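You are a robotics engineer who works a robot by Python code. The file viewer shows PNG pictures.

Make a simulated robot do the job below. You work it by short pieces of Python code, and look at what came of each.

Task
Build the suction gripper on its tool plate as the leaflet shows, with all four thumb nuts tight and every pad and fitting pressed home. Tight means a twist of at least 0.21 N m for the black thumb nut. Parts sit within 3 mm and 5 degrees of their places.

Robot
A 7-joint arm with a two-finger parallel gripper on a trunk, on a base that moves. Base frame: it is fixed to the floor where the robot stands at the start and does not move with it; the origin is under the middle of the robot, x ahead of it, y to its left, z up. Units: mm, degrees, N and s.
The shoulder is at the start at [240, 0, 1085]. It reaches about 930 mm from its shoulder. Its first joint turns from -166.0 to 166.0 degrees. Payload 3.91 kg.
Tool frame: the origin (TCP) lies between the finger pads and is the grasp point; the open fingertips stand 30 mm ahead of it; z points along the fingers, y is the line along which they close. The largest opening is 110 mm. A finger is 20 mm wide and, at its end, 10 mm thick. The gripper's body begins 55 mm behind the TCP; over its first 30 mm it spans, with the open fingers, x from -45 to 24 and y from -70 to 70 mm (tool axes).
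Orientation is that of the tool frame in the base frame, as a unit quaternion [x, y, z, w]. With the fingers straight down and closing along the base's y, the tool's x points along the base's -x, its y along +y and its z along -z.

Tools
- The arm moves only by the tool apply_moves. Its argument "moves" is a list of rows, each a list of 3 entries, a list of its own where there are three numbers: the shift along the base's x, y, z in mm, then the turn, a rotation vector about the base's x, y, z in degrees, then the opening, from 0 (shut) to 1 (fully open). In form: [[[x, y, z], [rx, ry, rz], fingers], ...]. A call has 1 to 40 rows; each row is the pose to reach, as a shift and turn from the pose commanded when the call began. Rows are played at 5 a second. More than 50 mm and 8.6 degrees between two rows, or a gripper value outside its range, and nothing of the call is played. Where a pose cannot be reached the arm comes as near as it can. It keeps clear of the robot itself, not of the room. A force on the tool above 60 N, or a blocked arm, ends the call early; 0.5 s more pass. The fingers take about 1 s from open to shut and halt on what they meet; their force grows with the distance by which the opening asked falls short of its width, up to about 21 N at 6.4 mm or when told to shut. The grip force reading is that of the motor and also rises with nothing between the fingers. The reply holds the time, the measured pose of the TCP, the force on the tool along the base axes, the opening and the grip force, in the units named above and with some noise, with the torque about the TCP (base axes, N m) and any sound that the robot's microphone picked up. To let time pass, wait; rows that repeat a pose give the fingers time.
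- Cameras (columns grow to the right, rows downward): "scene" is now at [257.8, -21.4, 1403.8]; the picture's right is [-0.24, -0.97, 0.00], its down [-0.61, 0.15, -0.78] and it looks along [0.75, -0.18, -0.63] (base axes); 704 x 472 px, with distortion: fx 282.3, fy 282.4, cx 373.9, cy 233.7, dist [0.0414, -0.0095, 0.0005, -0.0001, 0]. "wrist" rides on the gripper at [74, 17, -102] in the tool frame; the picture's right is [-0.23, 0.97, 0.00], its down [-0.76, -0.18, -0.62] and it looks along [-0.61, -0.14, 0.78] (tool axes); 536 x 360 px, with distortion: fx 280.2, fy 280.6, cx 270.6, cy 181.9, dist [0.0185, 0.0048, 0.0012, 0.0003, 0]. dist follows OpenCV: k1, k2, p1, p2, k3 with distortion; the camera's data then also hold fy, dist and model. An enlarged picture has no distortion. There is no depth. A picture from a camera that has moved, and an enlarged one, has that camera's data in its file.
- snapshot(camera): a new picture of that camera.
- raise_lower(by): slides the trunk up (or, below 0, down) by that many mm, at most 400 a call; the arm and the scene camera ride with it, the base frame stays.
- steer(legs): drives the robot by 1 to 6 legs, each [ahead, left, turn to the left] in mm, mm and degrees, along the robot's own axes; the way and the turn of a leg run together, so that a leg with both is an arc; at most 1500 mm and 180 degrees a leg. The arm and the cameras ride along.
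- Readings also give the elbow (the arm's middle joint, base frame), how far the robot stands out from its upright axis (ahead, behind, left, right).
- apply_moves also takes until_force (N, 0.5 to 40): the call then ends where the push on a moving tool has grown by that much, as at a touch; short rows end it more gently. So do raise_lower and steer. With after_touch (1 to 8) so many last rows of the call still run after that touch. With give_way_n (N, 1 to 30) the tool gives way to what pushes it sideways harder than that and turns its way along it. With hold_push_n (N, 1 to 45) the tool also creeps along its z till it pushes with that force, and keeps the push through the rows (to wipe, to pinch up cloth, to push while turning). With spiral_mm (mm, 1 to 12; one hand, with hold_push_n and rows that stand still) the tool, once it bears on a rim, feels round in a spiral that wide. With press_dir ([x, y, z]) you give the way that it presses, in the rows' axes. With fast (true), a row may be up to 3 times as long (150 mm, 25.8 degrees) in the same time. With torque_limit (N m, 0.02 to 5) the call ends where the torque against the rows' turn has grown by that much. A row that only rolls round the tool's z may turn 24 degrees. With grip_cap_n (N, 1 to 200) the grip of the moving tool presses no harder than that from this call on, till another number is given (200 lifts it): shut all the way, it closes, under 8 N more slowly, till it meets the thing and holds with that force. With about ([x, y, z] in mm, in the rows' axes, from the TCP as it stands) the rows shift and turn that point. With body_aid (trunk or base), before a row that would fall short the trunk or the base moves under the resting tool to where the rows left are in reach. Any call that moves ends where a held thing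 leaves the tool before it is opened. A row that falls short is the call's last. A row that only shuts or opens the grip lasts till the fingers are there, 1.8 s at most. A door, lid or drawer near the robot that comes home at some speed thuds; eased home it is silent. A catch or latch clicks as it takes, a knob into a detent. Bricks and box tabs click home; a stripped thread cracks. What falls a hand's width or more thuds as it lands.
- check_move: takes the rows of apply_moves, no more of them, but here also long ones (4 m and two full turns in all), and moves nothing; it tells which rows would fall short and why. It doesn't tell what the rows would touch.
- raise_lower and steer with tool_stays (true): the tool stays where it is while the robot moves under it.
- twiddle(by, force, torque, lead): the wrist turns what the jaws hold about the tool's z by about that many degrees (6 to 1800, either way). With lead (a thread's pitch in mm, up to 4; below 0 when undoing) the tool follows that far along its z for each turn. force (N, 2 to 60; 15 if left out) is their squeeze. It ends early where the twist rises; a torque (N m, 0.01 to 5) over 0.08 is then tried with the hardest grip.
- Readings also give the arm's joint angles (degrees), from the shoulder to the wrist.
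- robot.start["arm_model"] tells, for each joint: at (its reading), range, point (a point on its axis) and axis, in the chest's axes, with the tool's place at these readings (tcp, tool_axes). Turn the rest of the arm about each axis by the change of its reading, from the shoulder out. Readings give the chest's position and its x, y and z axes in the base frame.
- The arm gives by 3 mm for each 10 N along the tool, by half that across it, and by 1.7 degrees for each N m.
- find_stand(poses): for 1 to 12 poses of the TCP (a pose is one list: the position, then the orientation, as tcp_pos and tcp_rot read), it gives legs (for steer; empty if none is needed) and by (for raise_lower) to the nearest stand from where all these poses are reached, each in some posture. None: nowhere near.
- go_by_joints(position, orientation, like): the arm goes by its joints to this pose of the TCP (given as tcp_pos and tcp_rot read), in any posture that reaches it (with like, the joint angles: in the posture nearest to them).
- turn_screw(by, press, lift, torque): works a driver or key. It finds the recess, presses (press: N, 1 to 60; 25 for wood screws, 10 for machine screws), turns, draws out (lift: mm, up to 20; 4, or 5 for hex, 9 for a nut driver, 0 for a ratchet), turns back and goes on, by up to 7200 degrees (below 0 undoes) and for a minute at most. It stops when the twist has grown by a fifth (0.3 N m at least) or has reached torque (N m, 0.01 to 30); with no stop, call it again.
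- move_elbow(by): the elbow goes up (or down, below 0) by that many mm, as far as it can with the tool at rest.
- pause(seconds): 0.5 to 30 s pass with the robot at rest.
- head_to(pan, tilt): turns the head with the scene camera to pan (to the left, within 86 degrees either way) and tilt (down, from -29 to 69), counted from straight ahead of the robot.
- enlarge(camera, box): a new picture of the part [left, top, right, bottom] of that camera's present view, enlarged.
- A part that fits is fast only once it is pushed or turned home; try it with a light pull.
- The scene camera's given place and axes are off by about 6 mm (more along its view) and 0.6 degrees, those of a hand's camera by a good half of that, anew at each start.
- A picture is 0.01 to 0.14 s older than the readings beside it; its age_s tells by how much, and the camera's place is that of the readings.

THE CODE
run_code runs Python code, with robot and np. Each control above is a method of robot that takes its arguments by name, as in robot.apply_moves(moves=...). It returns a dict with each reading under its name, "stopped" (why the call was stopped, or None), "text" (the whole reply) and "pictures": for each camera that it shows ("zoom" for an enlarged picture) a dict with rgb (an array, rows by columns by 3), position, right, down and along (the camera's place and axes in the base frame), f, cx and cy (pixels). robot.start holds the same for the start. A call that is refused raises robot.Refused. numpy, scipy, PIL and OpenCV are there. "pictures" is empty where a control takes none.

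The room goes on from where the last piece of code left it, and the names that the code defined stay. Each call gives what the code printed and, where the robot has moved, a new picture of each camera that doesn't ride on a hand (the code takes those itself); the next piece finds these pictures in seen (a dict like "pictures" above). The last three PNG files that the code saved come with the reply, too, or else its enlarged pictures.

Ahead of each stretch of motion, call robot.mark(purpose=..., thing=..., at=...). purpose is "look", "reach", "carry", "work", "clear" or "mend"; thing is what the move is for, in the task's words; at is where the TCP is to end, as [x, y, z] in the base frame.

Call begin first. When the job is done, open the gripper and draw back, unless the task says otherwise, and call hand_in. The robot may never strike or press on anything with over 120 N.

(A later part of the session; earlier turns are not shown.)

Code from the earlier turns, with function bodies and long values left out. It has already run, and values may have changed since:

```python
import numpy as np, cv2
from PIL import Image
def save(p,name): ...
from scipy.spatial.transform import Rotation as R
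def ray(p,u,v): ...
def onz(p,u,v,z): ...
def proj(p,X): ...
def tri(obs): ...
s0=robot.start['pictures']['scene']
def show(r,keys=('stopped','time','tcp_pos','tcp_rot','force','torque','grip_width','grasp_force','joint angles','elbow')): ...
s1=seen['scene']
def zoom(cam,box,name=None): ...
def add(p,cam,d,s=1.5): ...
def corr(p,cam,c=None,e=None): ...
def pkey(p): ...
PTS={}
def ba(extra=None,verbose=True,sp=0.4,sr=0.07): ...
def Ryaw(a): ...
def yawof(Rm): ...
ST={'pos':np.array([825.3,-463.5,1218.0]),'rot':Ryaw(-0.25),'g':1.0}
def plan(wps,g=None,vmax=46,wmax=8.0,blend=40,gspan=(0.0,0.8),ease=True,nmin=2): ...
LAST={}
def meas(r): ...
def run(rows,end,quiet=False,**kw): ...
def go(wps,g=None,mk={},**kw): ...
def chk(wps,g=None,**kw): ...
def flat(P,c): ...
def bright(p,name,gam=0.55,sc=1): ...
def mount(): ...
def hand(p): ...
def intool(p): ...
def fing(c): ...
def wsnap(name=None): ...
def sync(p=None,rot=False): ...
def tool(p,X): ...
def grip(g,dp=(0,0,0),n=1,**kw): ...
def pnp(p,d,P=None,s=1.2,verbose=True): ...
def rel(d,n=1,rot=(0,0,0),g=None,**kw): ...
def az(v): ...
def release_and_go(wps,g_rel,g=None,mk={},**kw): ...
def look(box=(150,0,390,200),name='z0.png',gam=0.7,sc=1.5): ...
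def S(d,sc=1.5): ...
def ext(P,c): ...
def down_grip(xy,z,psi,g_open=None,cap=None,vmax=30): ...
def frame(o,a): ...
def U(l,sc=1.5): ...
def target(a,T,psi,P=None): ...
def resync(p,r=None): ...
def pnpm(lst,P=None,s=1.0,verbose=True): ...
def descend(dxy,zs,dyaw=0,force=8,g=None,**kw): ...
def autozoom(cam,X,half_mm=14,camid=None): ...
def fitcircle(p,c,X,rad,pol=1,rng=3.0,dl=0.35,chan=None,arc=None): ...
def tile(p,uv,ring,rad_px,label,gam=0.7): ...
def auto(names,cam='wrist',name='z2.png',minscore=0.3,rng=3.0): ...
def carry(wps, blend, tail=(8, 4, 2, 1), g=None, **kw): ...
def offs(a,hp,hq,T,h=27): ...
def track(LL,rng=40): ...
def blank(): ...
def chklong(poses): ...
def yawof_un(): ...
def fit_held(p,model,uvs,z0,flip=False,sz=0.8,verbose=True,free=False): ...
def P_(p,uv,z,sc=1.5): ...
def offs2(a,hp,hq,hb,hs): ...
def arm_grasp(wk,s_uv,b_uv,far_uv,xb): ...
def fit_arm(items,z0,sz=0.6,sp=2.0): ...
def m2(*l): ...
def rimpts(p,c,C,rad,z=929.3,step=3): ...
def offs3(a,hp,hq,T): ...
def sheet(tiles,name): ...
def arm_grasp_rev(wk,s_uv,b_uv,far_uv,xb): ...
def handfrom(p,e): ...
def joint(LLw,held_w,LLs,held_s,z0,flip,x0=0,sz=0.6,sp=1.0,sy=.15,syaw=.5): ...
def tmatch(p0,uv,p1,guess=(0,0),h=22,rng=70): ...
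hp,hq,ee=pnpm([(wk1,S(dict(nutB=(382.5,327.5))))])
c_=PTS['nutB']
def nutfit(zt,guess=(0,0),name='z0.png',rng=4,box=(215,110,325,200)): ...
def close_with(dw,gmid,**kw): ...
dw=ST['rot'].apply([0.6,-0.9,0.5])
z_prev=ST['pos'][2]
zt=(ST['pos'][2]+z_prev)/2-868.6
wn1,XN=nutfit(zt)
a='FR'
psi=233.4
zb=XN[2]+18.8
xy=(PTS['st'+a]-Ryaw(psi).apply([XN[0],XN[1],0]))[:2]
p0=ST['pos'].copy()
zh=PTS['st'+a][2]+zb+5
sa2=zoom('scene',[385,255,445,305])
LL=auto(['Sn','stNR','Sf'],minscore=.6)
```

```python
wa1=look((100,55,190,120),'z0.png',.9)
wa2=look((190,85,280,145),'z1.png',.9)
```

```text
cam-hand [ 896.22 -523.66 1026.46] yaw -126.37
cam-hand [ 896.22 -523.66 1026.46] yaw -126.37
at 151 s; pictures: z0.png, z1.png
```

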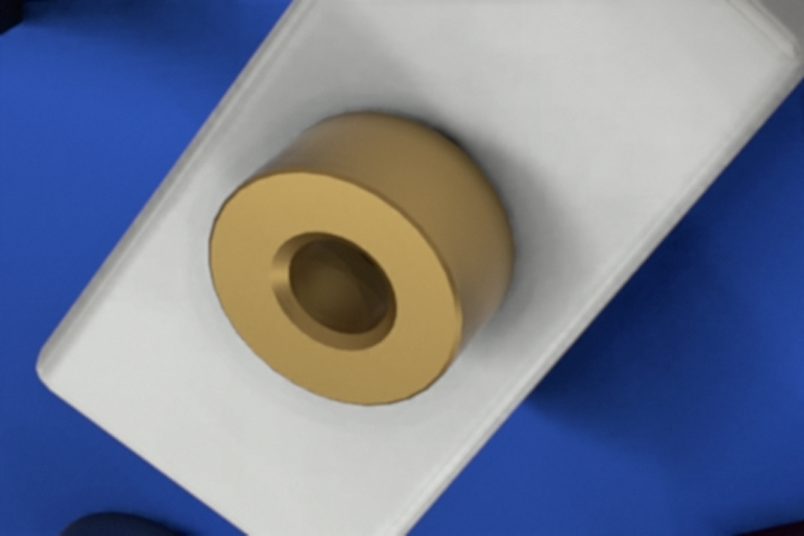

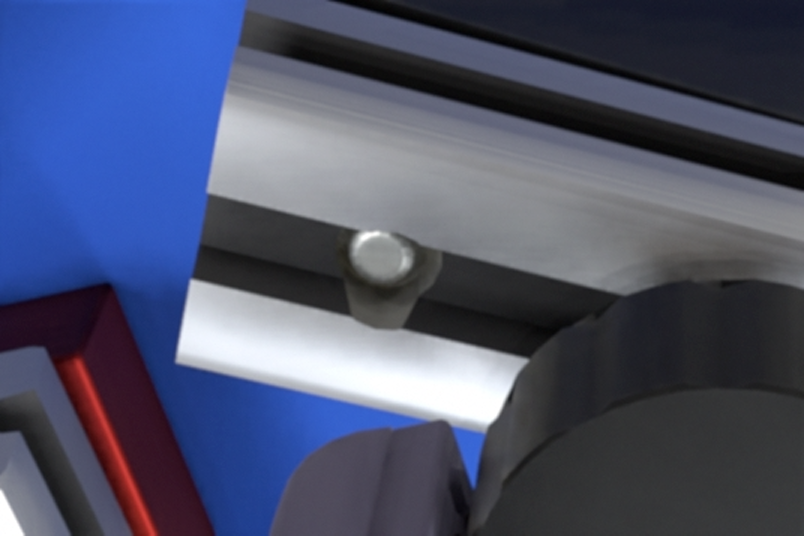

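```python
LL=LL+[(wa1,S(dict(Wp=(334.5,290)))),(wa2,S(dict(pFR=(380,256))))]
hp,hq,ee=pnpm(LL,s=1.5)
def noff(a,hp,hq):
    d=PTS['st'+a]-(hp+hq.apply([XN[0],XN[1],zb])); print('stud off',d); return d
d=noff('FR',hp,hq)
ST['pos']=hp; zc=hp[2]+d[2]
r=descend(d[:2]*0.75,[zc+2.2,zc+1.2],force=4)
L2=track(LL); hp,hq,ee=pnpm(L2,s=1.5); d=noff('FR',hp,hq); blank()
```

```text
pnp e [-0.46 -0.07 -0.06 -0.01 -0.02 -0.02] hand [ 895.78 -523.73 1026.39] yaw -126.40 res [ 0.6 -0.3 -0.8 -0.7 -0.6 -0.   0.7  0.9]
stud off [-1.06  0.44 -3.69]
stopped: None | time: 151.4 | tcp_pos: [894.8, -522.9, 1024.5] | tcp_rot: [0.893, 0.451, -0.001, 0.0] | force: [0.0, -0.2, 0.0] | torque: [-0.02, -0.02, 0.02] | grip_width: 27.7 | grasp_force: 20.8 | joint angles: [-35.0, 109.9, 79.5, 117.4, 67.5, 89.6, -138.0] | elbow: [827.3, -168.2, 1219.7]
   >> ["joints allow a turn about the tool's z of: [310.0, -40.0]"]
   cmd [ 894.98 -523.39 1023.9 ] yaw -126.60 err [-0.18  0.49  0.6 ] [-0.05  0.1   0.19]
Sn 1.00 [-0.5 -0.5]; stNR 0.96 [-0.3 -0.4]; Wp 1.00 [-0.3 -0.5]; pFR 0.99 [-0.3 -0.2]; 
pnp e [ 0.4   0.34  0.33  0.   -0.04 -0.04] hand [ 895.08 -523.39 1024.51] yaw -126.37 res [ 0.3 -1.  -0.1 -0.3 -0.9 -0.1  0.8  1.2]
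stud off [-0.3   0.12 -1.81]
at 151 s; pictures: scene, z2.png
```

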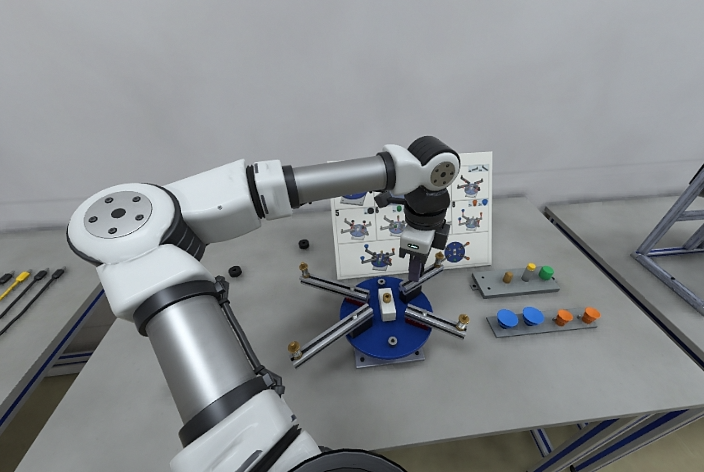

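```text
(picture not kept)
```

```python
ST['pos']=hp; zc=hp[2]+d[2]
r=descend(d[:2]*0.8,list(np.arange(zc+0.5,zc-10,-1.2)),force=4)
L2=track(LL); hp,hq,ee=pnpm(L2,s=1.5); d=noff('FR',hp,hq)
wn2,X=nutfit(XN[2])
```

```text
stopped: stopped in row 6: the force on the tool changed by as much as was asked; the commanded pose now lies on the row's line, as far along as the tool got | time: 153.2 | tcp_pos: [893.8, -522.7, 1019.1] | tcp_rot: [0.892, 0.451, 0.0, 0.002] | force: [4.0, -0.4, 1.1] | torque: [-0.01, -0.09, -0.06] | grip_width: 27.5 | grasp_force: 21.1 | joint angles: [-34.8, 108.7, 79.7, 118.0, 68.9, 89.7, -138.6] | elbow: [828.8, -168.4, 1214.6]
   >> ["joints allow a turn about the tool's z of: [310.0, -40.0]", "stopped in row 6: the force on the tool changed by as much as was asked; the commanded pose now lies on the row's line, as far along as the tool got"]
   cmd [ 894.84 -523.29 1013.6 ] yaw -126.60 err [-1.04  0.59  5.5 ] [-0.2  -0.1   0.24]
Sn 1.00 [1.2 0. ]; stNR 0.98 [1.4 0.3]; Wp 1.00 [1. 0.]; pFR 0.98 [0.8 0.5]; 
pnp e [-0.32 -0.18  1.02 -0.01  0.01 -0.03] hand [ 894.84 -523.53 1018.8 ] yaw -126.41 res [ 0.3 -0.1 -1.4 -0.1 -0.4 -0.   1.3  0.4]
stud off [-0.21  0.28  3.9 ]
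nut [-0.8   0.63 17.54] score 0.62
at 153 s; pictures: scene, z0.png
```

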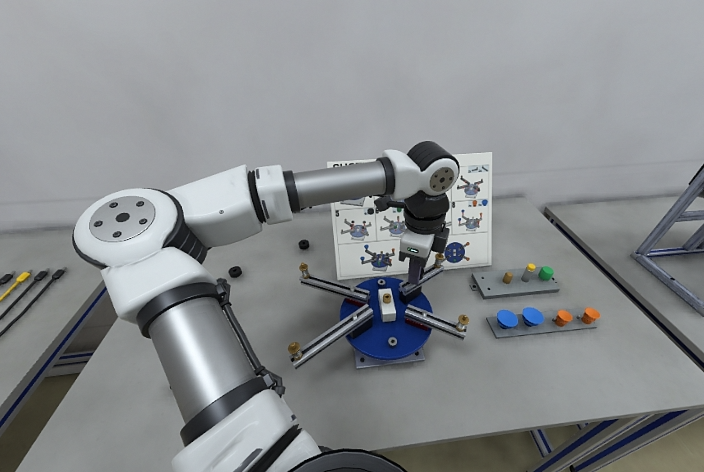

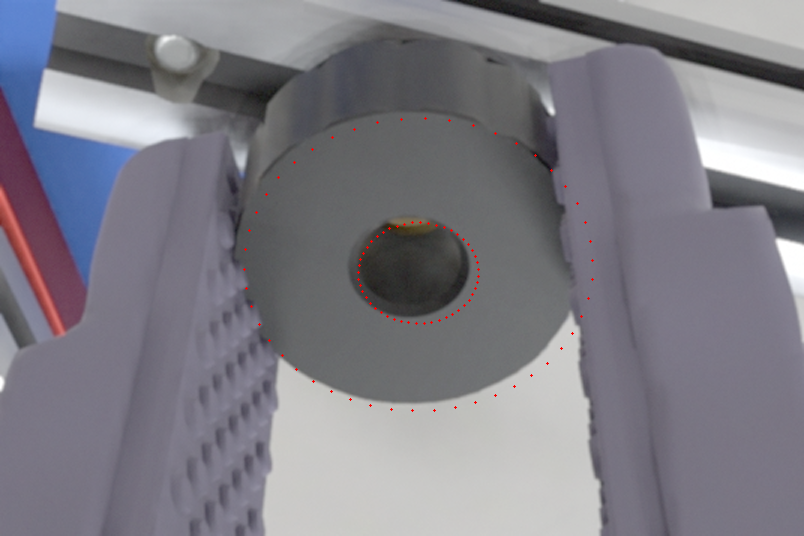

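```python
sN=seen['scene']
print('leaflet top',tri([(corr(s0,'s'),416,113),(corr(s1,'s'),362,166),(corr(sN,'s'),327,161)]))
ST['pos']=hp
robot.mark(purpose='work',thing='black thumb nut',at=[hp[0],hp[1],hp[2]-5])
def roll(deg,step=22,d=(0,0,0),**kw):
    n=int(np.ceil(abs(deg)/step))
    rows=[[list(map(float,d)),[0,0,-deg*(i+1)/n],ST['g']] for i in range(n)]
    return run(rows,(ST['pos']+np.array(d,float),R.from_euler('z',-deg,degrees=True)*ST['rot'],ST['g']),**kw)
r=roll(180,hold_push_n=4,torque_limit=0.15)
```

```text
leaflet top (array([1189.49, -392.37, 1114.58]), [0.81, 0.8, 1.3])
stopped: None | time: 155.4 | tcp_pos: [895.8, -523.3, 1019.1] | tcp_rot: [-0.452, 0.892, -0.002, 0.0] | force: [4.4, -4.3, 2.5] | torque: [-0.07, 0.15, 0.05] | grip_width: 27.2 | grasp_force: 21.5 | joint angles: [-30.5, 92.6, 70.6, 118.0, 78.4, 105.6, 36.7] | elbow: [860.5, -176.3, 1117.8]
   >> ["joints allow a turn about the tool's z of: [130.0, -220.0]"]
   cmd [ 894.84 -523.53 1018.8 ] yaw 53.40 err [0.96 0.23 0.3 ] [-0.2  -0.1   0.35]
at 155 s; pictures: scene
```

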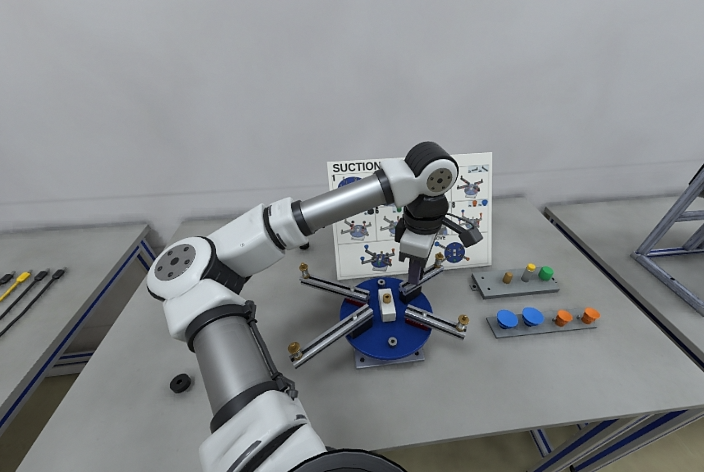

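```python
wa=look((60,0,480,260))
LL=auto(['Sf','stFL','Sn','stNR'],minscore=.6)
wn2,X=nutfit(XN[2],name='z1.png')
hp,hq,ee=pnpm(LL,s=1.5); d=noff('FR',hp,hq)
```

```text
cam-hand [ 894.99 -523.02 1018.74] yaw 53.78
nut [-0.4  -1.11 17.54] score 0.44
pnp e [-0.35 -0.32 -0.91 -0.01  0.    0.13] hand [ 894.53 -523.21 1017.82] yaw 53.91 res [ 1.5  0.6  0.  -1.1 -0.8  0.3]
stud off [0.52 0.03 4.88]
at 155 s; pictures: z0.png, z2.png, z1.png
```

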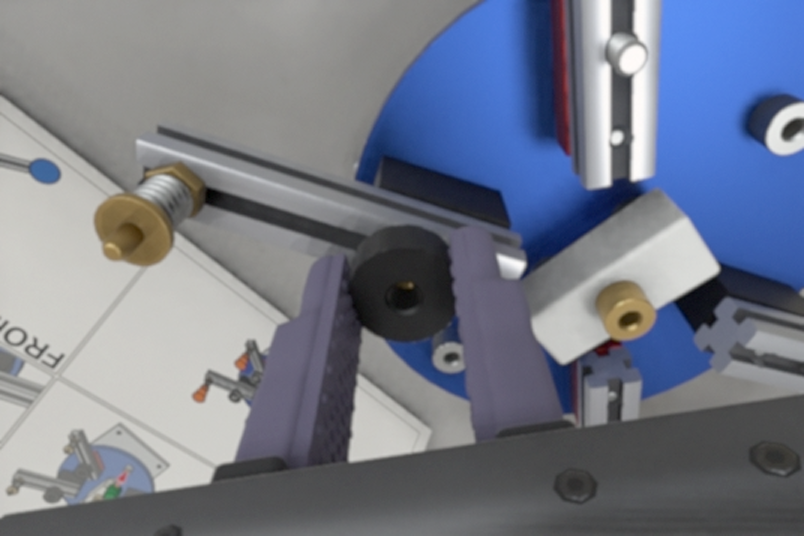

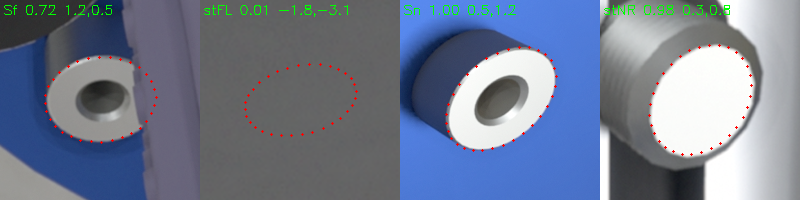

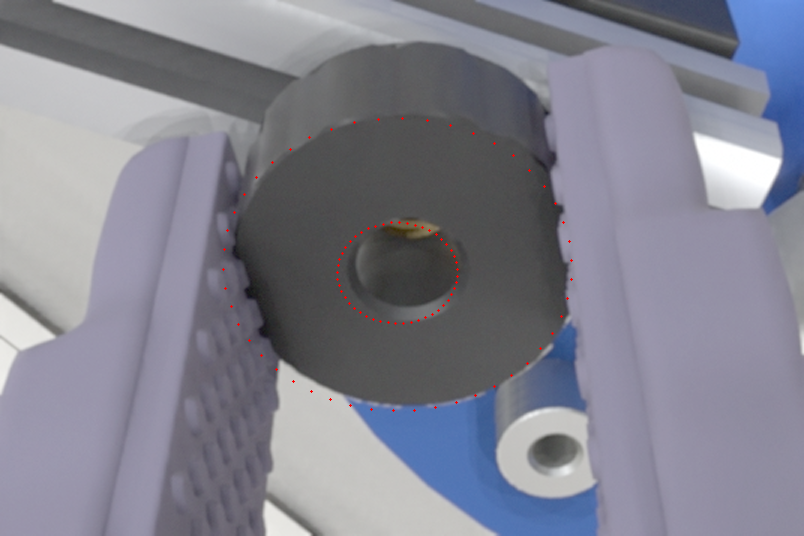

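```python
ST['pos']=hp
r=rel([0.7,-0.6,0],n=1)
r=robot.twiddle(by=1800,force=15,torque=0.3,lead=1.25); LAST['r']=r; print(r['text'])
wa=look((60,0,480,260))
sa2=zoom('scene',[385,255,445,305]); bright(sa2,'z1.png',.6)
```

```text
stopped: None | time: 155.9 | tcp_pos: [895.8, -523.3, 1019.1] | tcp_rot: [-0.452, 0.892, -0.002, 0.0] | force: [4.6, -3.5, 3.3] | torque: [-0.1, -0.08, -0.01] | grip_width: 27.2 | grasp_force: 21.6 | joint angles: [-31.0, 93.9, 71.3, 117.9, 77.6, 104.4, 37.0] | elbow: [857.5, -177.2, 1128.6]
   >> ["joints allow a turn about the tool's z of: [130.0, -220.0]"]
   cmd [ 895.23 -523.81 1017.82] yaw 53.40 err [0.57 0.51 1.28] [-0.2  -0.1   0.35]
time: 224.4
tcp_pos: [895.2, -523.2, 1013.7]
tcp_rot: [0.478, 0.878, -0.002, 0.008]
force: [-0.7, 0.7, 0.9]
mean force: [-0.22, -0.3, -0.08]
torque: [-0.01, -0.02, 0.0]
grip_width: 42.3
grasp_force: 0.0
joint angles: [-31.6, 94.4, 72.6, 118.8, 78.4, 102.4, 147.8]
elbow: [858.3, -174.6, 1133.7]
trunk travel left (down, up): [-605.0, 77.0]
robot x, y, heading: [287.8, -332.3, -0.5]
stands out: [664.0, 340.0, 340.0, 340.0]
chest position: [429.8, -330.6, 1091.6]
chest axes: [[1.0, -0.0029, 0.0], [0.0029, 1.0, 0.0], [0.0, 0.0, 1.0]]
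head pan, tilt: [-13.7, 39.1]
fingers rolled: 1190.0
strokes: 8
cam-hand [ 894.64 -523.21 1013.83] yaw -57.03
at 224 s; pictures: scene, z0.png, z1.png
```

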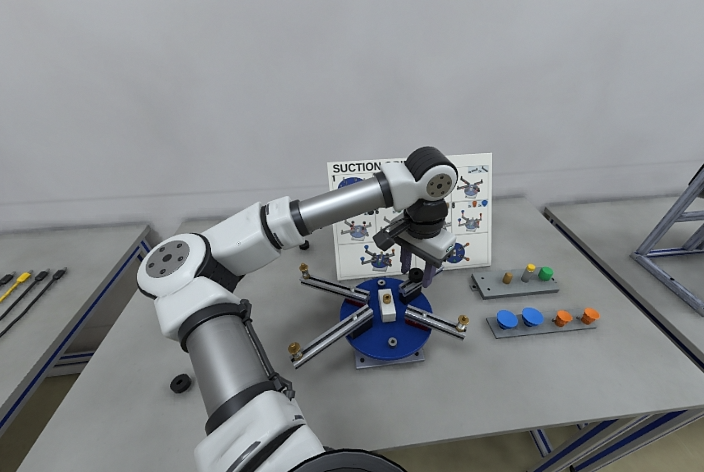

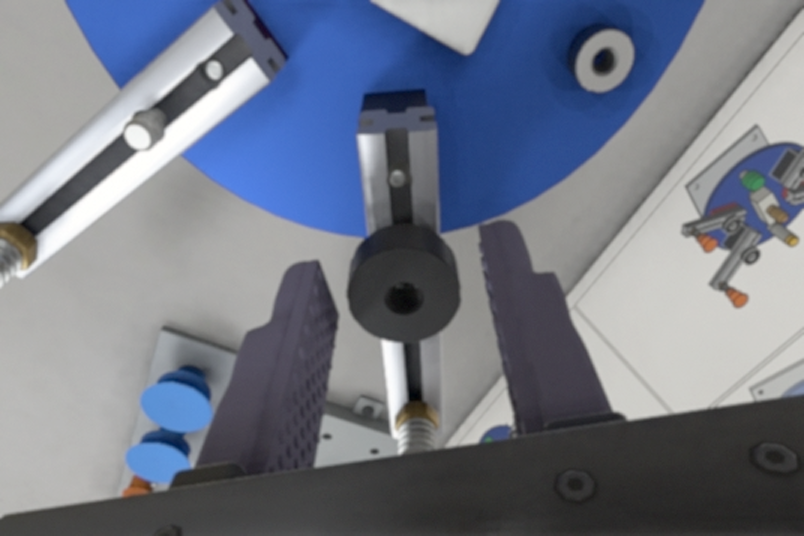

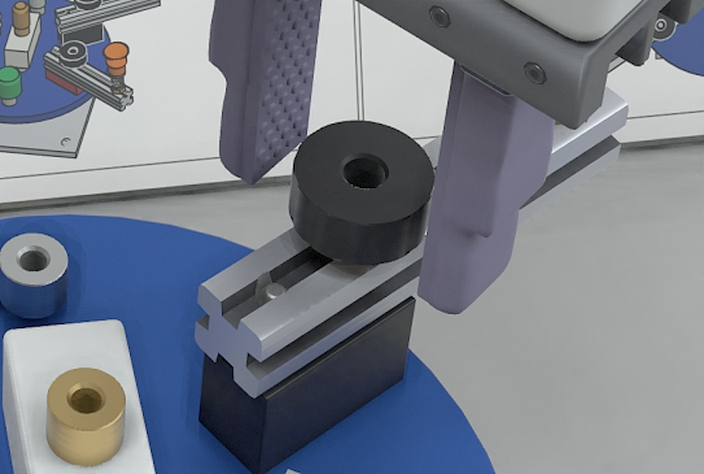

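```python
print({k:v for k,v in r.items() if k not in('text','pictures')})
c=corr(sa2,'s'); o,dd=ray(c,364,170); t=np.linalg.norm((PTS['stFR']-o)[:2])/np.linalg.norm(dd[:2]); print('nut top',o+dd*t)
o,dd=ray(c,86,397); t=np.linalg.norm((PTS['Wp']-o)[:2])/np.linalg.norm(dd[:2]); print('Wp',o+dd*t,PTS['Wp'])
```

```text
{'stopped': None, 'time': 224.4, 'tcp_pos': [895.2, -523.2, 1013.7], 'tcp_rot': [0.478, 0.878, -0.002, 0.008], 'force': [-0.7, 0.7, 0.9], 'mean force': [-0.22, -0.3, -0.08], 'torque': [-0.01, -0.02, 0.0], 'grip_width': 42.3, 'grasp_force': 0.0, 'joint angles': [-31.6, 94.4, 72.6, 118.8, 78.4, 102.4, 147.8], 'elbow': [858.3, -174.6, 1133.7], 'trunk travel left (down, up)': [-605.0, 77.0], 'robot x, y, heading': [287.8, -332.3, -0.5], 'stands out': [664.0, 340.0, 340.0, 340.0], 'chest position': [429.8, -330.6, 1091.6], 'chest axes': [[1.0, -0.0029, 0.0], [0.0029, 1.0, 0.0], [0.0, 0.0, 1.0]], 'head pan, tilt': [-13.7, 39.1], 'fingers rolled': 1190.0, 'strokes': 8}
nut top [ 894.76 -523.67  996.98]
Wp [ 865.11 -455.    978.9 ] [ 865.18 -454.77  978.63]
at 224 s; pictures: none, as the robot has not moved
```

```python
r=robot.twiddle(by=720,force=15,torque=0.3,lead=1.25); LAST['r']=r; print(r['text']); print(r['stopped'])
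wa=look((60,0,480,260))
sa2=zoom('scene',[385,255,445,305]); bright(sa2,'z1.png',.6)
```

```text
time: 258.1
tcp_pos: [894.5, -521.5, 1013.4]
tcp_rot: [0.729, -0.685, 0.004, 0.0]
force: [0.5, -0.4, -0.6]
mean force: [0.19, 0.03, 0.1]
torque: [0.02, -0.02, -0.01]
grip_width: 43.4
grasp_force: 0.0
joint angles: [-35.4, 110.2, 81.5, 118.6, 68.7, 87.2, 2.0]
elbow: [823.7, -166.7, 1225.5]
trunk travel left (down, up): [-607.0, 75.0]
robot x, y, heading: [287.8, -332.3, -0.5]
stands out: [661.0, 340.0, 340.0, 340.0]
chest position: [429.8, -330.6, 1091.6]
chest axes: [[1.0, -0.0029, 0.0], [0.0029, 1.0, 0.0], [0.0, 0.0, 1.0]]
head pan, tilt: [-13.7, 39.1]
fingers rolled: 204.0
strokes: 4
stopped: the twist at the wrist rose to the torque asked for
the twist at the wrist rose to the torque asked for
cam-hand [ 894.29 -521.99 1011.48] yaw 93.56
at 258 s; pictures: scene, z0.png, z1.png
```

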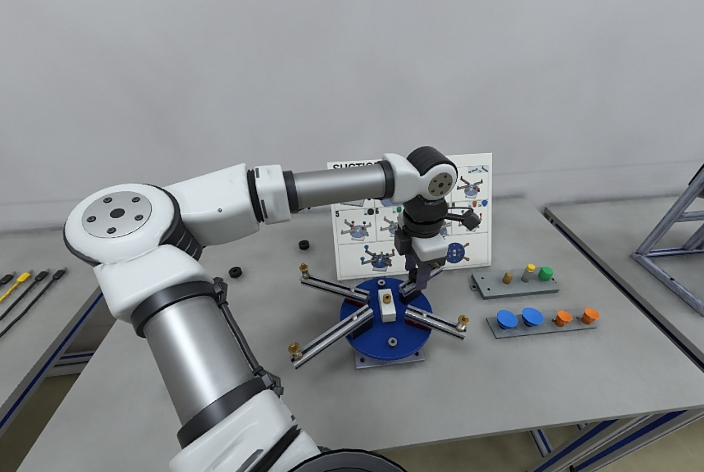

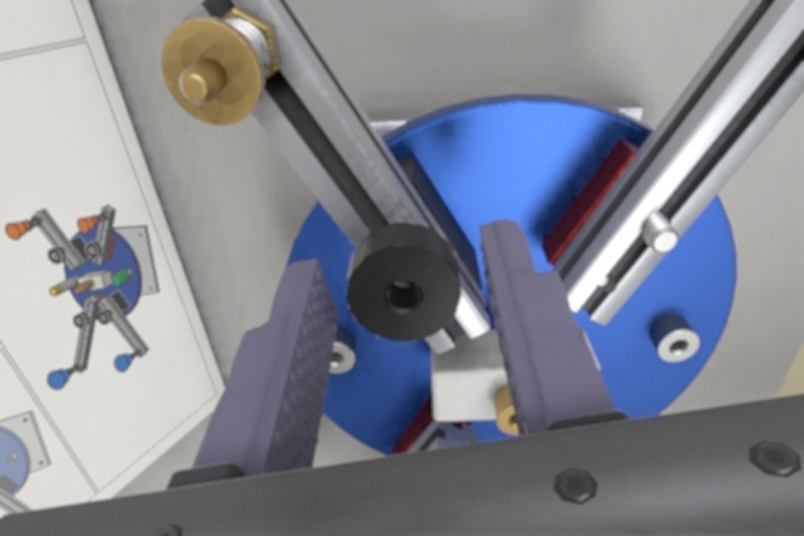

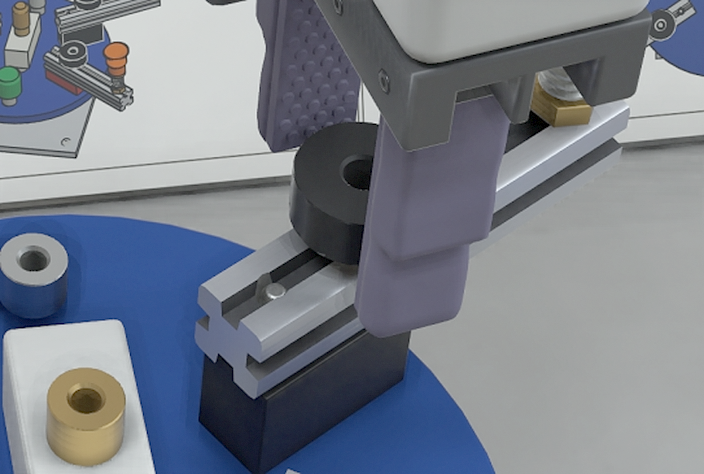

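```python
def fullsync():
    p=wsnap(); r=LAST['r']; hp,hq=hand(p)
    ST['pos']=(hp+np.array(r['tcp_pos']))/2; ST['rot']=R.concatenate([hq,R.from_quat(r['tcp_rot'])]).mean(); ST['g']=r['grip_width']/110
    print('sync',ST['pos'],yawof(ST['rot']),(ST['rot']*Ryaw(yawof(ST['rot'])).inv()).as_rotvec(degrees=True))
fullsync(); p0=ST['pos'].copy(); n_=PTS['nutA']; y0=yawof(ST['rot']); psi=225
robot.mark(purpose='reach',thing='second black thumb nut',at=[n_[0],n_[1],886])
r=go([(p0+[0,0,62],y0),((n_[0]+15,n_[1]-110,1072),psi-15),((n_[0],n_[1],985),psi),((n_[0],n_[1],932),psi)],blend=[22,60,20],g=46/110)
wk=look((190,30,350,170),gam=.55)
```

```text
sync [ 894.4  -521.75 1012.44] 93.56500246845943 [-0.27 -0.34 -0.  ]
stopped: None | time: 262.9 | tcp_pos: [850.9, -56.3, 930.7] | tcp_rot: [0.924, 0.382, -0.001, -0.001] | force: [0.0, -0.7, 0.3] | torque: [-0.01, -0.01, -0.02] | grip_width: 60.0 | grasp_force: 0.1 | joint angles: [-100.9, 100.9, 89.3, 119.4, 80.1, 85.5, -63.3] | elbow: [498.0, 22.6, 1159.1]
   >> ["joints allow a turn about the tool's z of: [230.0, -110.0]"]
   cmd [854.64 -57.97 932.  ] yaw -135.00 err [-3.74  1.67 -1.3 ] [ 0.06  0.15 -0.08]
cam-hand [851.74 -57.62 930.13] yaw -135.07
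at 263 s; pictures: scene, z0.png
```

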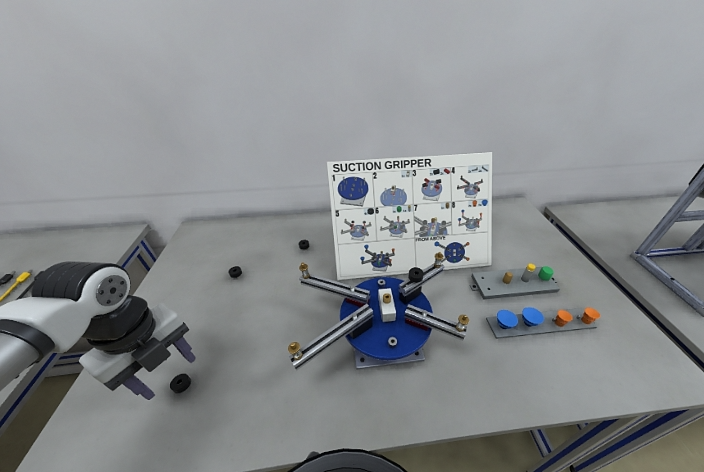

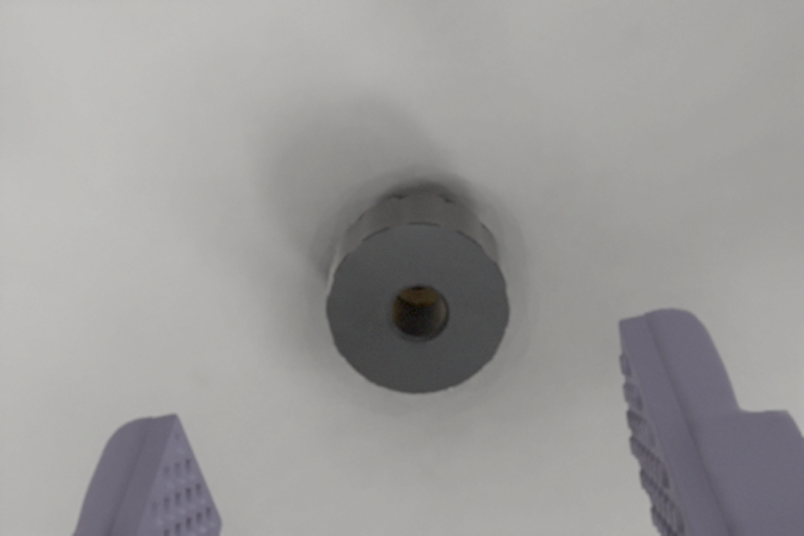

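```python
def nut_down(wk,uv,g=42/110,drift=(0.6,-0.4)):
    resync(wk); hp=ST['pos'].copy(); hq=hand(wk)[1]; zt=hp[2]-868.6
    X=P_(wk,uv,zt); c_=hp+hq.apply(X); print(X,c_)
    tgt=np.array([c_[0]+drift[0],c_[1]+drift[1],0]); q=ST['rot']
    rows,end=plan([(tgt+[0,0,912],q),(tgt+[0,0,885.8],q)],g,blend=10,vmax=22)
    for row in rows: row[2]=g
    r=run(rows,end); z_cmd=885.8; resync(wsnap()); ST['pos'][2]=(2*ST['pos'][2]+z_cmd)/3
    p=look((215,110,325,200),gam=.5); return p
wn1=nut_down(wk,(418,314))
```

```text
[ 2.04  2.17 61.82] [854.12 -56.98 868.59]
stopped: None | time: 264.4 | tcp_pos: [858.9, -60.0, 887.5] | tcp_rot: [0.924, 0.382, -0.002, -0.001] | force: [0.0, 0.3, 0.8] | torque: [-0.02, 0.0, 0.02] | grip_width: 42.6 | grasp_force: 0.1 | joint angles: [-99.1, 98.2, 94.5, 119.1, 84.9, 82.3, -64.4] | elbow: [512.2, 27.0, 1140.3]
   >> ["joints allow a turn about the tool's z of: [230.0, -110.0]"]
   cmd [854.72 -57.38 885.8 ] yaw -135.00 err [ 4.18 -2.62  1.7 ] [ 0.02  0.26 -0.08]
cam-hand [858.48 -60.46 887.07] yaw -135.01
at 264 s; pictures: scene, z0.png
```

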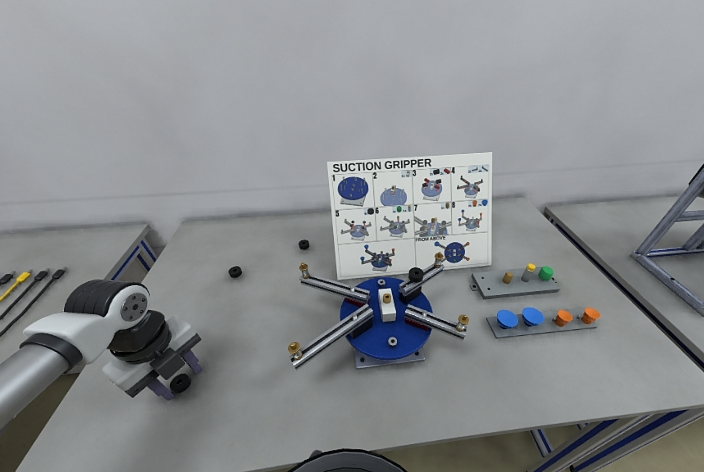

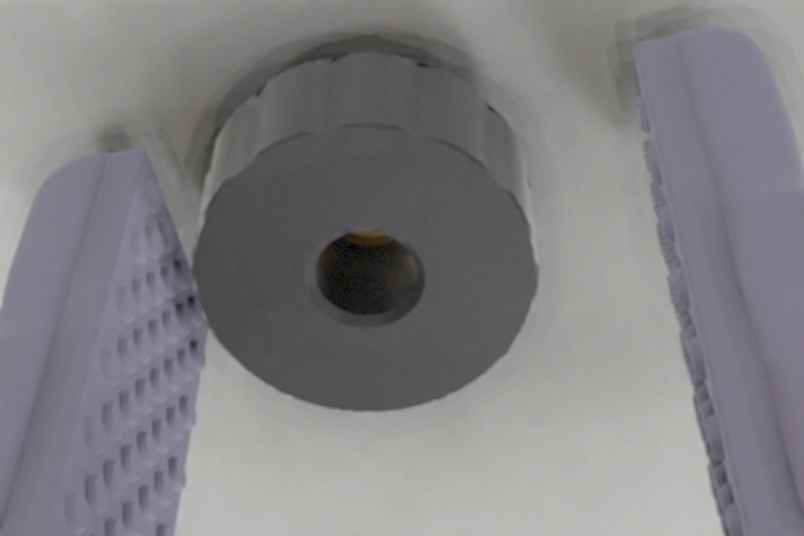

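```python
zt=887.2-868.6; X=P_(wn1,(365.5,278),zt); print(X)
dw=ST['rot'].apply([X[0],X[1]*0.85,0]); dw[2]=-0.8
r=close_with(dw,39/110)
resync(wsnap()); print(ST['pos'])
wn1=look((215,110,325,200),gam=.5)
```

```text
[-0.9  -4.02 18.6 ]
stopped: None | time: 265.3 | tcp_pos: [855.2, -56.5, 887.1] | tcp_rot: [0.924, 0.383, -0.001, -0.001] | force: [-0.7, -0.2, 0.5] | torque: [-0.02, -0.01, 0.01] | grip_width: 28.2 | grasp_force: 21.0 | joint angles: [-99.7, 98.1, 94.6, 119.4, 85.1, 82.2, -64.2] | elbow: [507.5, 26.6, 1141.1]
   >> ["joints allow a turn about the tool's z of: [230.0, -110.0]"]
   cmd [855.64 -58.44 885.99] yaw -135.00 err [-0.44  1.94  1.11] [0.06 0.15 0.03]
[854.98 -57.4  887.31]
cam-hand [854.77 -58.3  887.51] yaw -135.04
at 265 s; pictures: scene, z0.png
```

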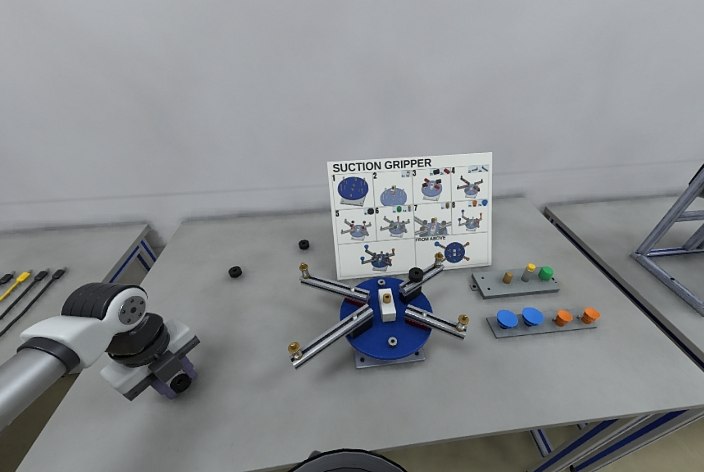

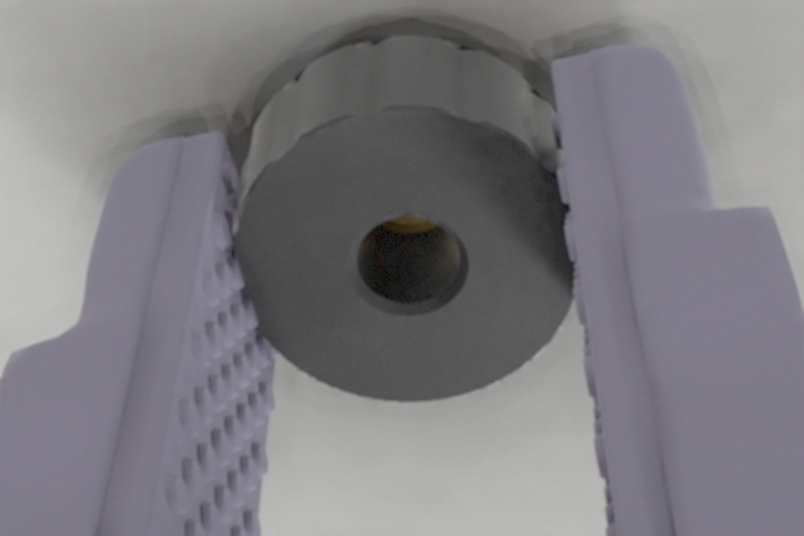

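```python
XN=P_(wn1,(409,264),18.6); print(XN)
def nut_carry(a,psi,via,blend):
    global zb,zh
    zb=XN[2]+18.8; xy=(PTS['st'+a]-Ryaw(psi).apply([XN[0],XN[1],0]))[:2]; zh=PTS['st'+a][2]+zb+4.5
    robot.mark(purpose='carry',thing='black thumb nut',at=[xy[0],xy[1],zh-8])
    return carry(via+[((xy[0],xy[1],1072),psi),((xy[0],xy[1],zh),psi)],blend=blend+[18],tail=(6,3,1.5))
p0=ST['pos'].copy()
r=nut_carry('NR',225,[(p0+[0,0,60],225),((p0[0],p0[1]-90,1072),225)],[25,50])
wa=look((60,0,480,260))
LL=auto(['Sn','Sf'],minscore=.6)
```

```text
[-0.34 -0.06 18.6 ]
stopped: None | time: 269.2 | tcp_pos: [821.0, -514.2, 1015.9] | tcp_rot: [0.924, 0.382, -0.001, -0.001] | force: [0.4, 0.4, -0.9] | torque: [0.03, -0.01, -0.03] | grip_width: 28.2 | grasp_force: 21.2 | joint angles: [-37.4, 107.9, 75.0, 130.3, 66.6, 89.4, -140.2] | elbow: [819.5, -154.1, 1211.8]
   >> ["joints allow a turn about the tool's z of: [320.0, -40.0]"]
   cmd [ 820.78 -514.68 1014.52] yaw -135.00 err [0.22 0.48 1.38] [ 0.06  0.15 -0.08]
cam-hand [ 821.68 -514.4  1015.54] yaw -135.03
at 269 s; pictures: scene, z0.png, z2.png
```

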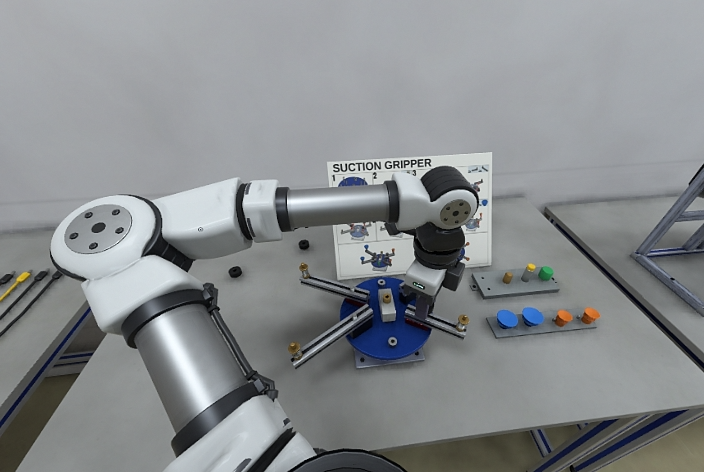

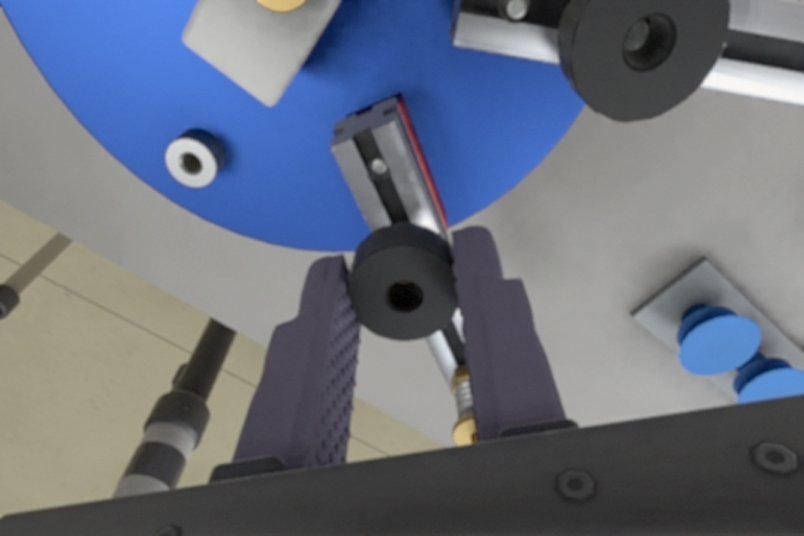

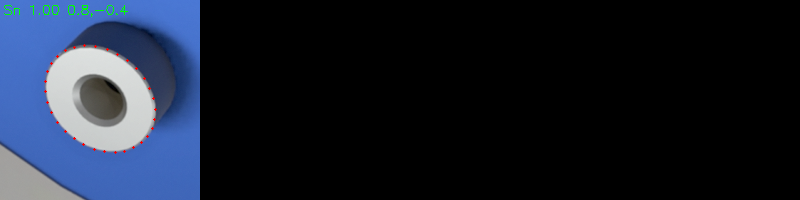

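```python
wa1=look((215,60,305,120),'z0.png',.9)
wa2=look((305,0,425,70),'z1.png',.7)
```

```text
cam-hand [ 821.68 -514.4  1015.54] yaw -135.03
cam-hand [ 821.68 -514.4  1015.54] yaw -135.03
at 269 s; pictures: z0.png, z1.png
```

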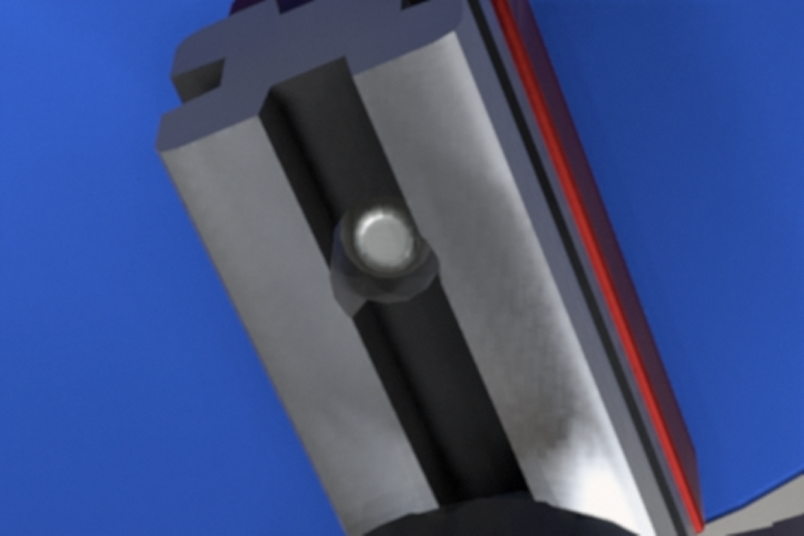

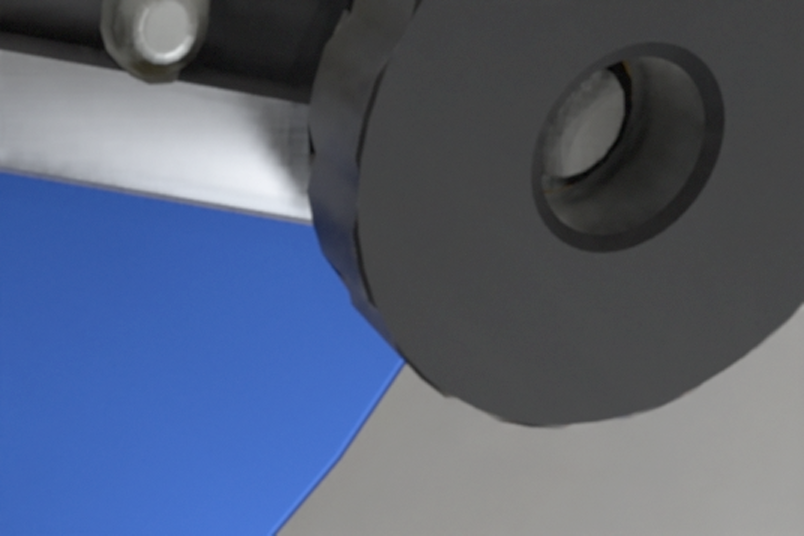

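```python
LL=LL+[(wa1,S(dict(pNR=(385,239)))),(wa2,S(dict(pFR=(167,27))))]
hp,hq,ee=pnpm(LL,s=1.5); d=noff('NR',hp,hq)
c=corr(wa2,'w',None,ee); o,dd=ray(c,*U([(628,146)])[0]); t=np.linalg.norm((PTS['stFR']-o)[:2])/np.linalg.norm(dd[:2]); print('nut FR top',o+dd*t)
def nut_lower(a,hp,d,LL):
    ST['pos']=hp; zc=hp[2]+d[2]
    if np.linalg.norm(d[:2])>0.9:
        r=descend(d[:2]*0.7,[zc+2.4,zc+1.4],force=4)
        L2=track(LL); hp,hq,ee=pnpm(L2,s=1.5); d=noff(a,hp,hq); ST['pos']=hp; zc=hp[2]+d[2]
        zs=list(np.arange(zc+0.5,zc-9,-1.2))
    else: zs=[(hp[2]+zc+0.5)/2]+list(np.arange(zc+0.5,zc-9,-1.2))
    r=descend(d[:2]*0.8,zs,force=4)
    L2=track(LL); hp,hq,ee=pnpm(L2,s=1.5); d=noff(a,hp,hq); ST['pos']=hp
    return r,hp,d
r,hp,d=nut_lower('NR',hp,d,LL)
wn2=look((215,110,325,200),gam=.5)
```

```text
pnp e [-1.33  0.31 -0.8   0.01 -0.01 -0.06] hand [ 820.33 -514.   1014.73] yaw -135.08 res [-0.4 -1.1  0.5 -0.  -0.3  1. ]
stud off [ 0.59 -0.69 -4.71]
nut FR top [ 895.02 -523.33  996.37]
stopped: None | time: 269.9 | tcp_pos: [821.2, -514.5, 1012.4] | tcp_rot: [0.924, 0.383, -0.001, -0.001] | force: [-0.1, 0.1, 0.1] | torque: [0.03, -0.02, 0.03] | grip_width: 28.2 | grasp_force: 21.1 | joint angles: [-37.2, 107.8, 75.5, 130.3, 67.0, 89.1, -140.3] | elbow: [824.5, -154.1, 1209.4]
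   >> ["joints allow a turn about the tool's z of: [320.0, -40.0]"]
   cmd [ 820.74 -514.48 1011.42] yaw -135.00 err [ 0.46 -0.02  0.98] [0.06 0.15 0.03]
Sn 1.00 [-1.1 -1.4]; pNR 1.00 [-0.9 -1.2]; pFR 0.95 [-0.8 -1.1]; 
pnp e [ 0.79  1.05 -0.06  0.03 -0.04 -0.09] hand [ 821.62 -514.67 1011.68] yaw -135.05 res [-0.9 -1.5  0.4  0.1  0.2  0.8]
stud off [-0.69 -0.02 -1.67]
stopped: stopped in row 5: the force on the tool changed by as much as was asked; the commanded pose now lies on the row's line, as far along as the tool got | time: 271.5 | tcp_pos: [820.7, -514.5, 1009.0] | tcp_rot: [0.924, 0.383, -0.001, -0.001] | force: [-0.7, 0.2, -0.4] | torque: [-0.02, 0.04, 0.01] | grip_width: 28.2 | grasp_force: 20.7 | joint angles: [-37.2, 107.7, 75.9, 130.5, 67.4, 88.8, -140.4] | elbow: [823.7, -151.3, 1207.4]
   >> ["joints allow a turn about the tool's z of: [320.0, -40.0]", "stopped in row 5: the force on the tool changed by as much as was asked; the commanded pose now lies on the row's line, as far along as the tool got"]
   cmd [ 821.07 -514.69 1002.12] yaw -135.00 err [-0.37  0.19  6.88] [0.06 0.15 0.03]
Sn 1.00 [ 0.2 -1.3]; pNR 1.00 [ 0.3 -1.1]; pFR 0.95 [ 0.4 -1. ]; 
pnp e [-0.35  0.97 -0.    0.03 -0.01 -0.08] hand [ 821.38 -515.01 1008.6 ] yaw -135.03 res [-0.9 -1.1  0.4 -0.2  0.1  0.9]
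stud off [-0.48  0.31  1.42]
cam-hand [ 821.76 -516.12 1008.64] yaw -134.95
at 271 s; pictures: scene, z0.png
```

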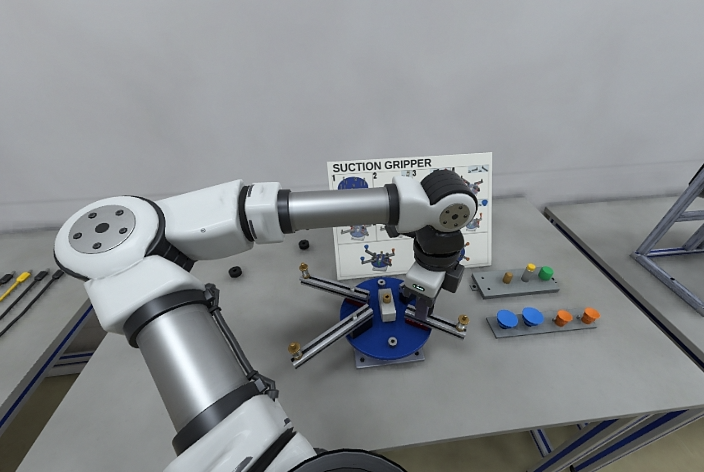

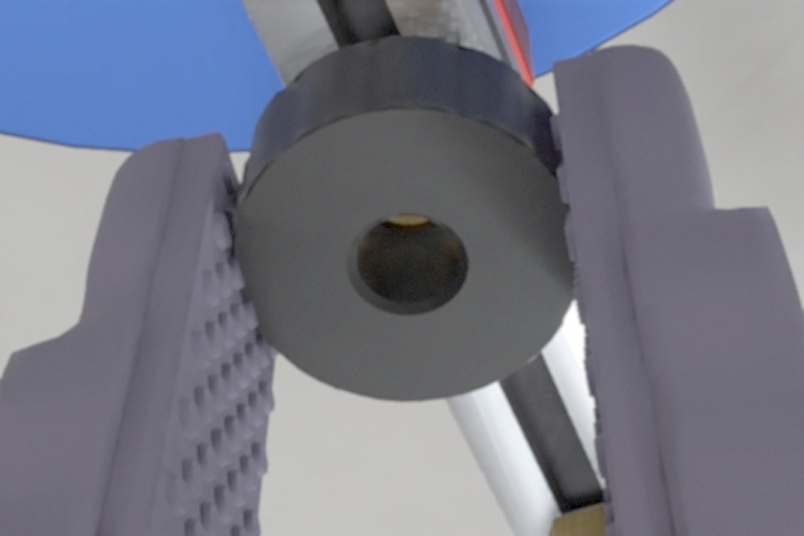

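```python
robot.mark(purpose='work',thing='second black thumb nut',at=[hp[0],hp[1],1001])
r=roll(180,d=(-0.4,0.25,0),hold_push_n=4,torque_limit=0.15)
wa=look((60,0,480,260))
LL2=auto(['Sn','Sf','stNL','stFL'],minscore=.6)
hp,hq,ee=pnpm(LL2,s=1.5); d=noff('NR',hp,hq)
wn2=look((215,110,325,200),'z1.png',gam=.5)
```

```text
stopped: None | time: 273.8 | tcp_pos: [820.9, -515.0, 1004.9] | tcp_rot: [-0.38, 0.925, 0.0, 0.0] | force: [-1.3, -1.0, 2.8] | torque: [0.02, 0.06, 0.04] | grip_width: 27.9 | grasp_force: 20.9 | joint angles: [-31.0, 88.1, 67.9, 130.9, 76.5, 107.8, 33.5] | elbow: [856.6, -174.9, 1091.0]
   >> ["joints allow a turn about the tool's z of: [140.0, -220.0]"]
   cmd [ 820.98 -514.76 1008.6 ] yaw 45.00 err [-0.08 -0.24 -3.7 ] [ 0.    0.   -0.33]
cam-hand [ 820.24 -514.5  1003.92] yaw 44.71
pnp e [ 0.12 -0.03  0.01 -0.   -0.   -0.  ] hand [ 820.37 -514.53 1003.94] yaw 44.71 res [-0.  0.]
stud off [-0.11 -0.57  6.08]
cam-hand [ 820.24 -514.5  1003.92] yaw 44.71
at 274 s; pictures: scene, z0.png, z2.png, z1.png
```

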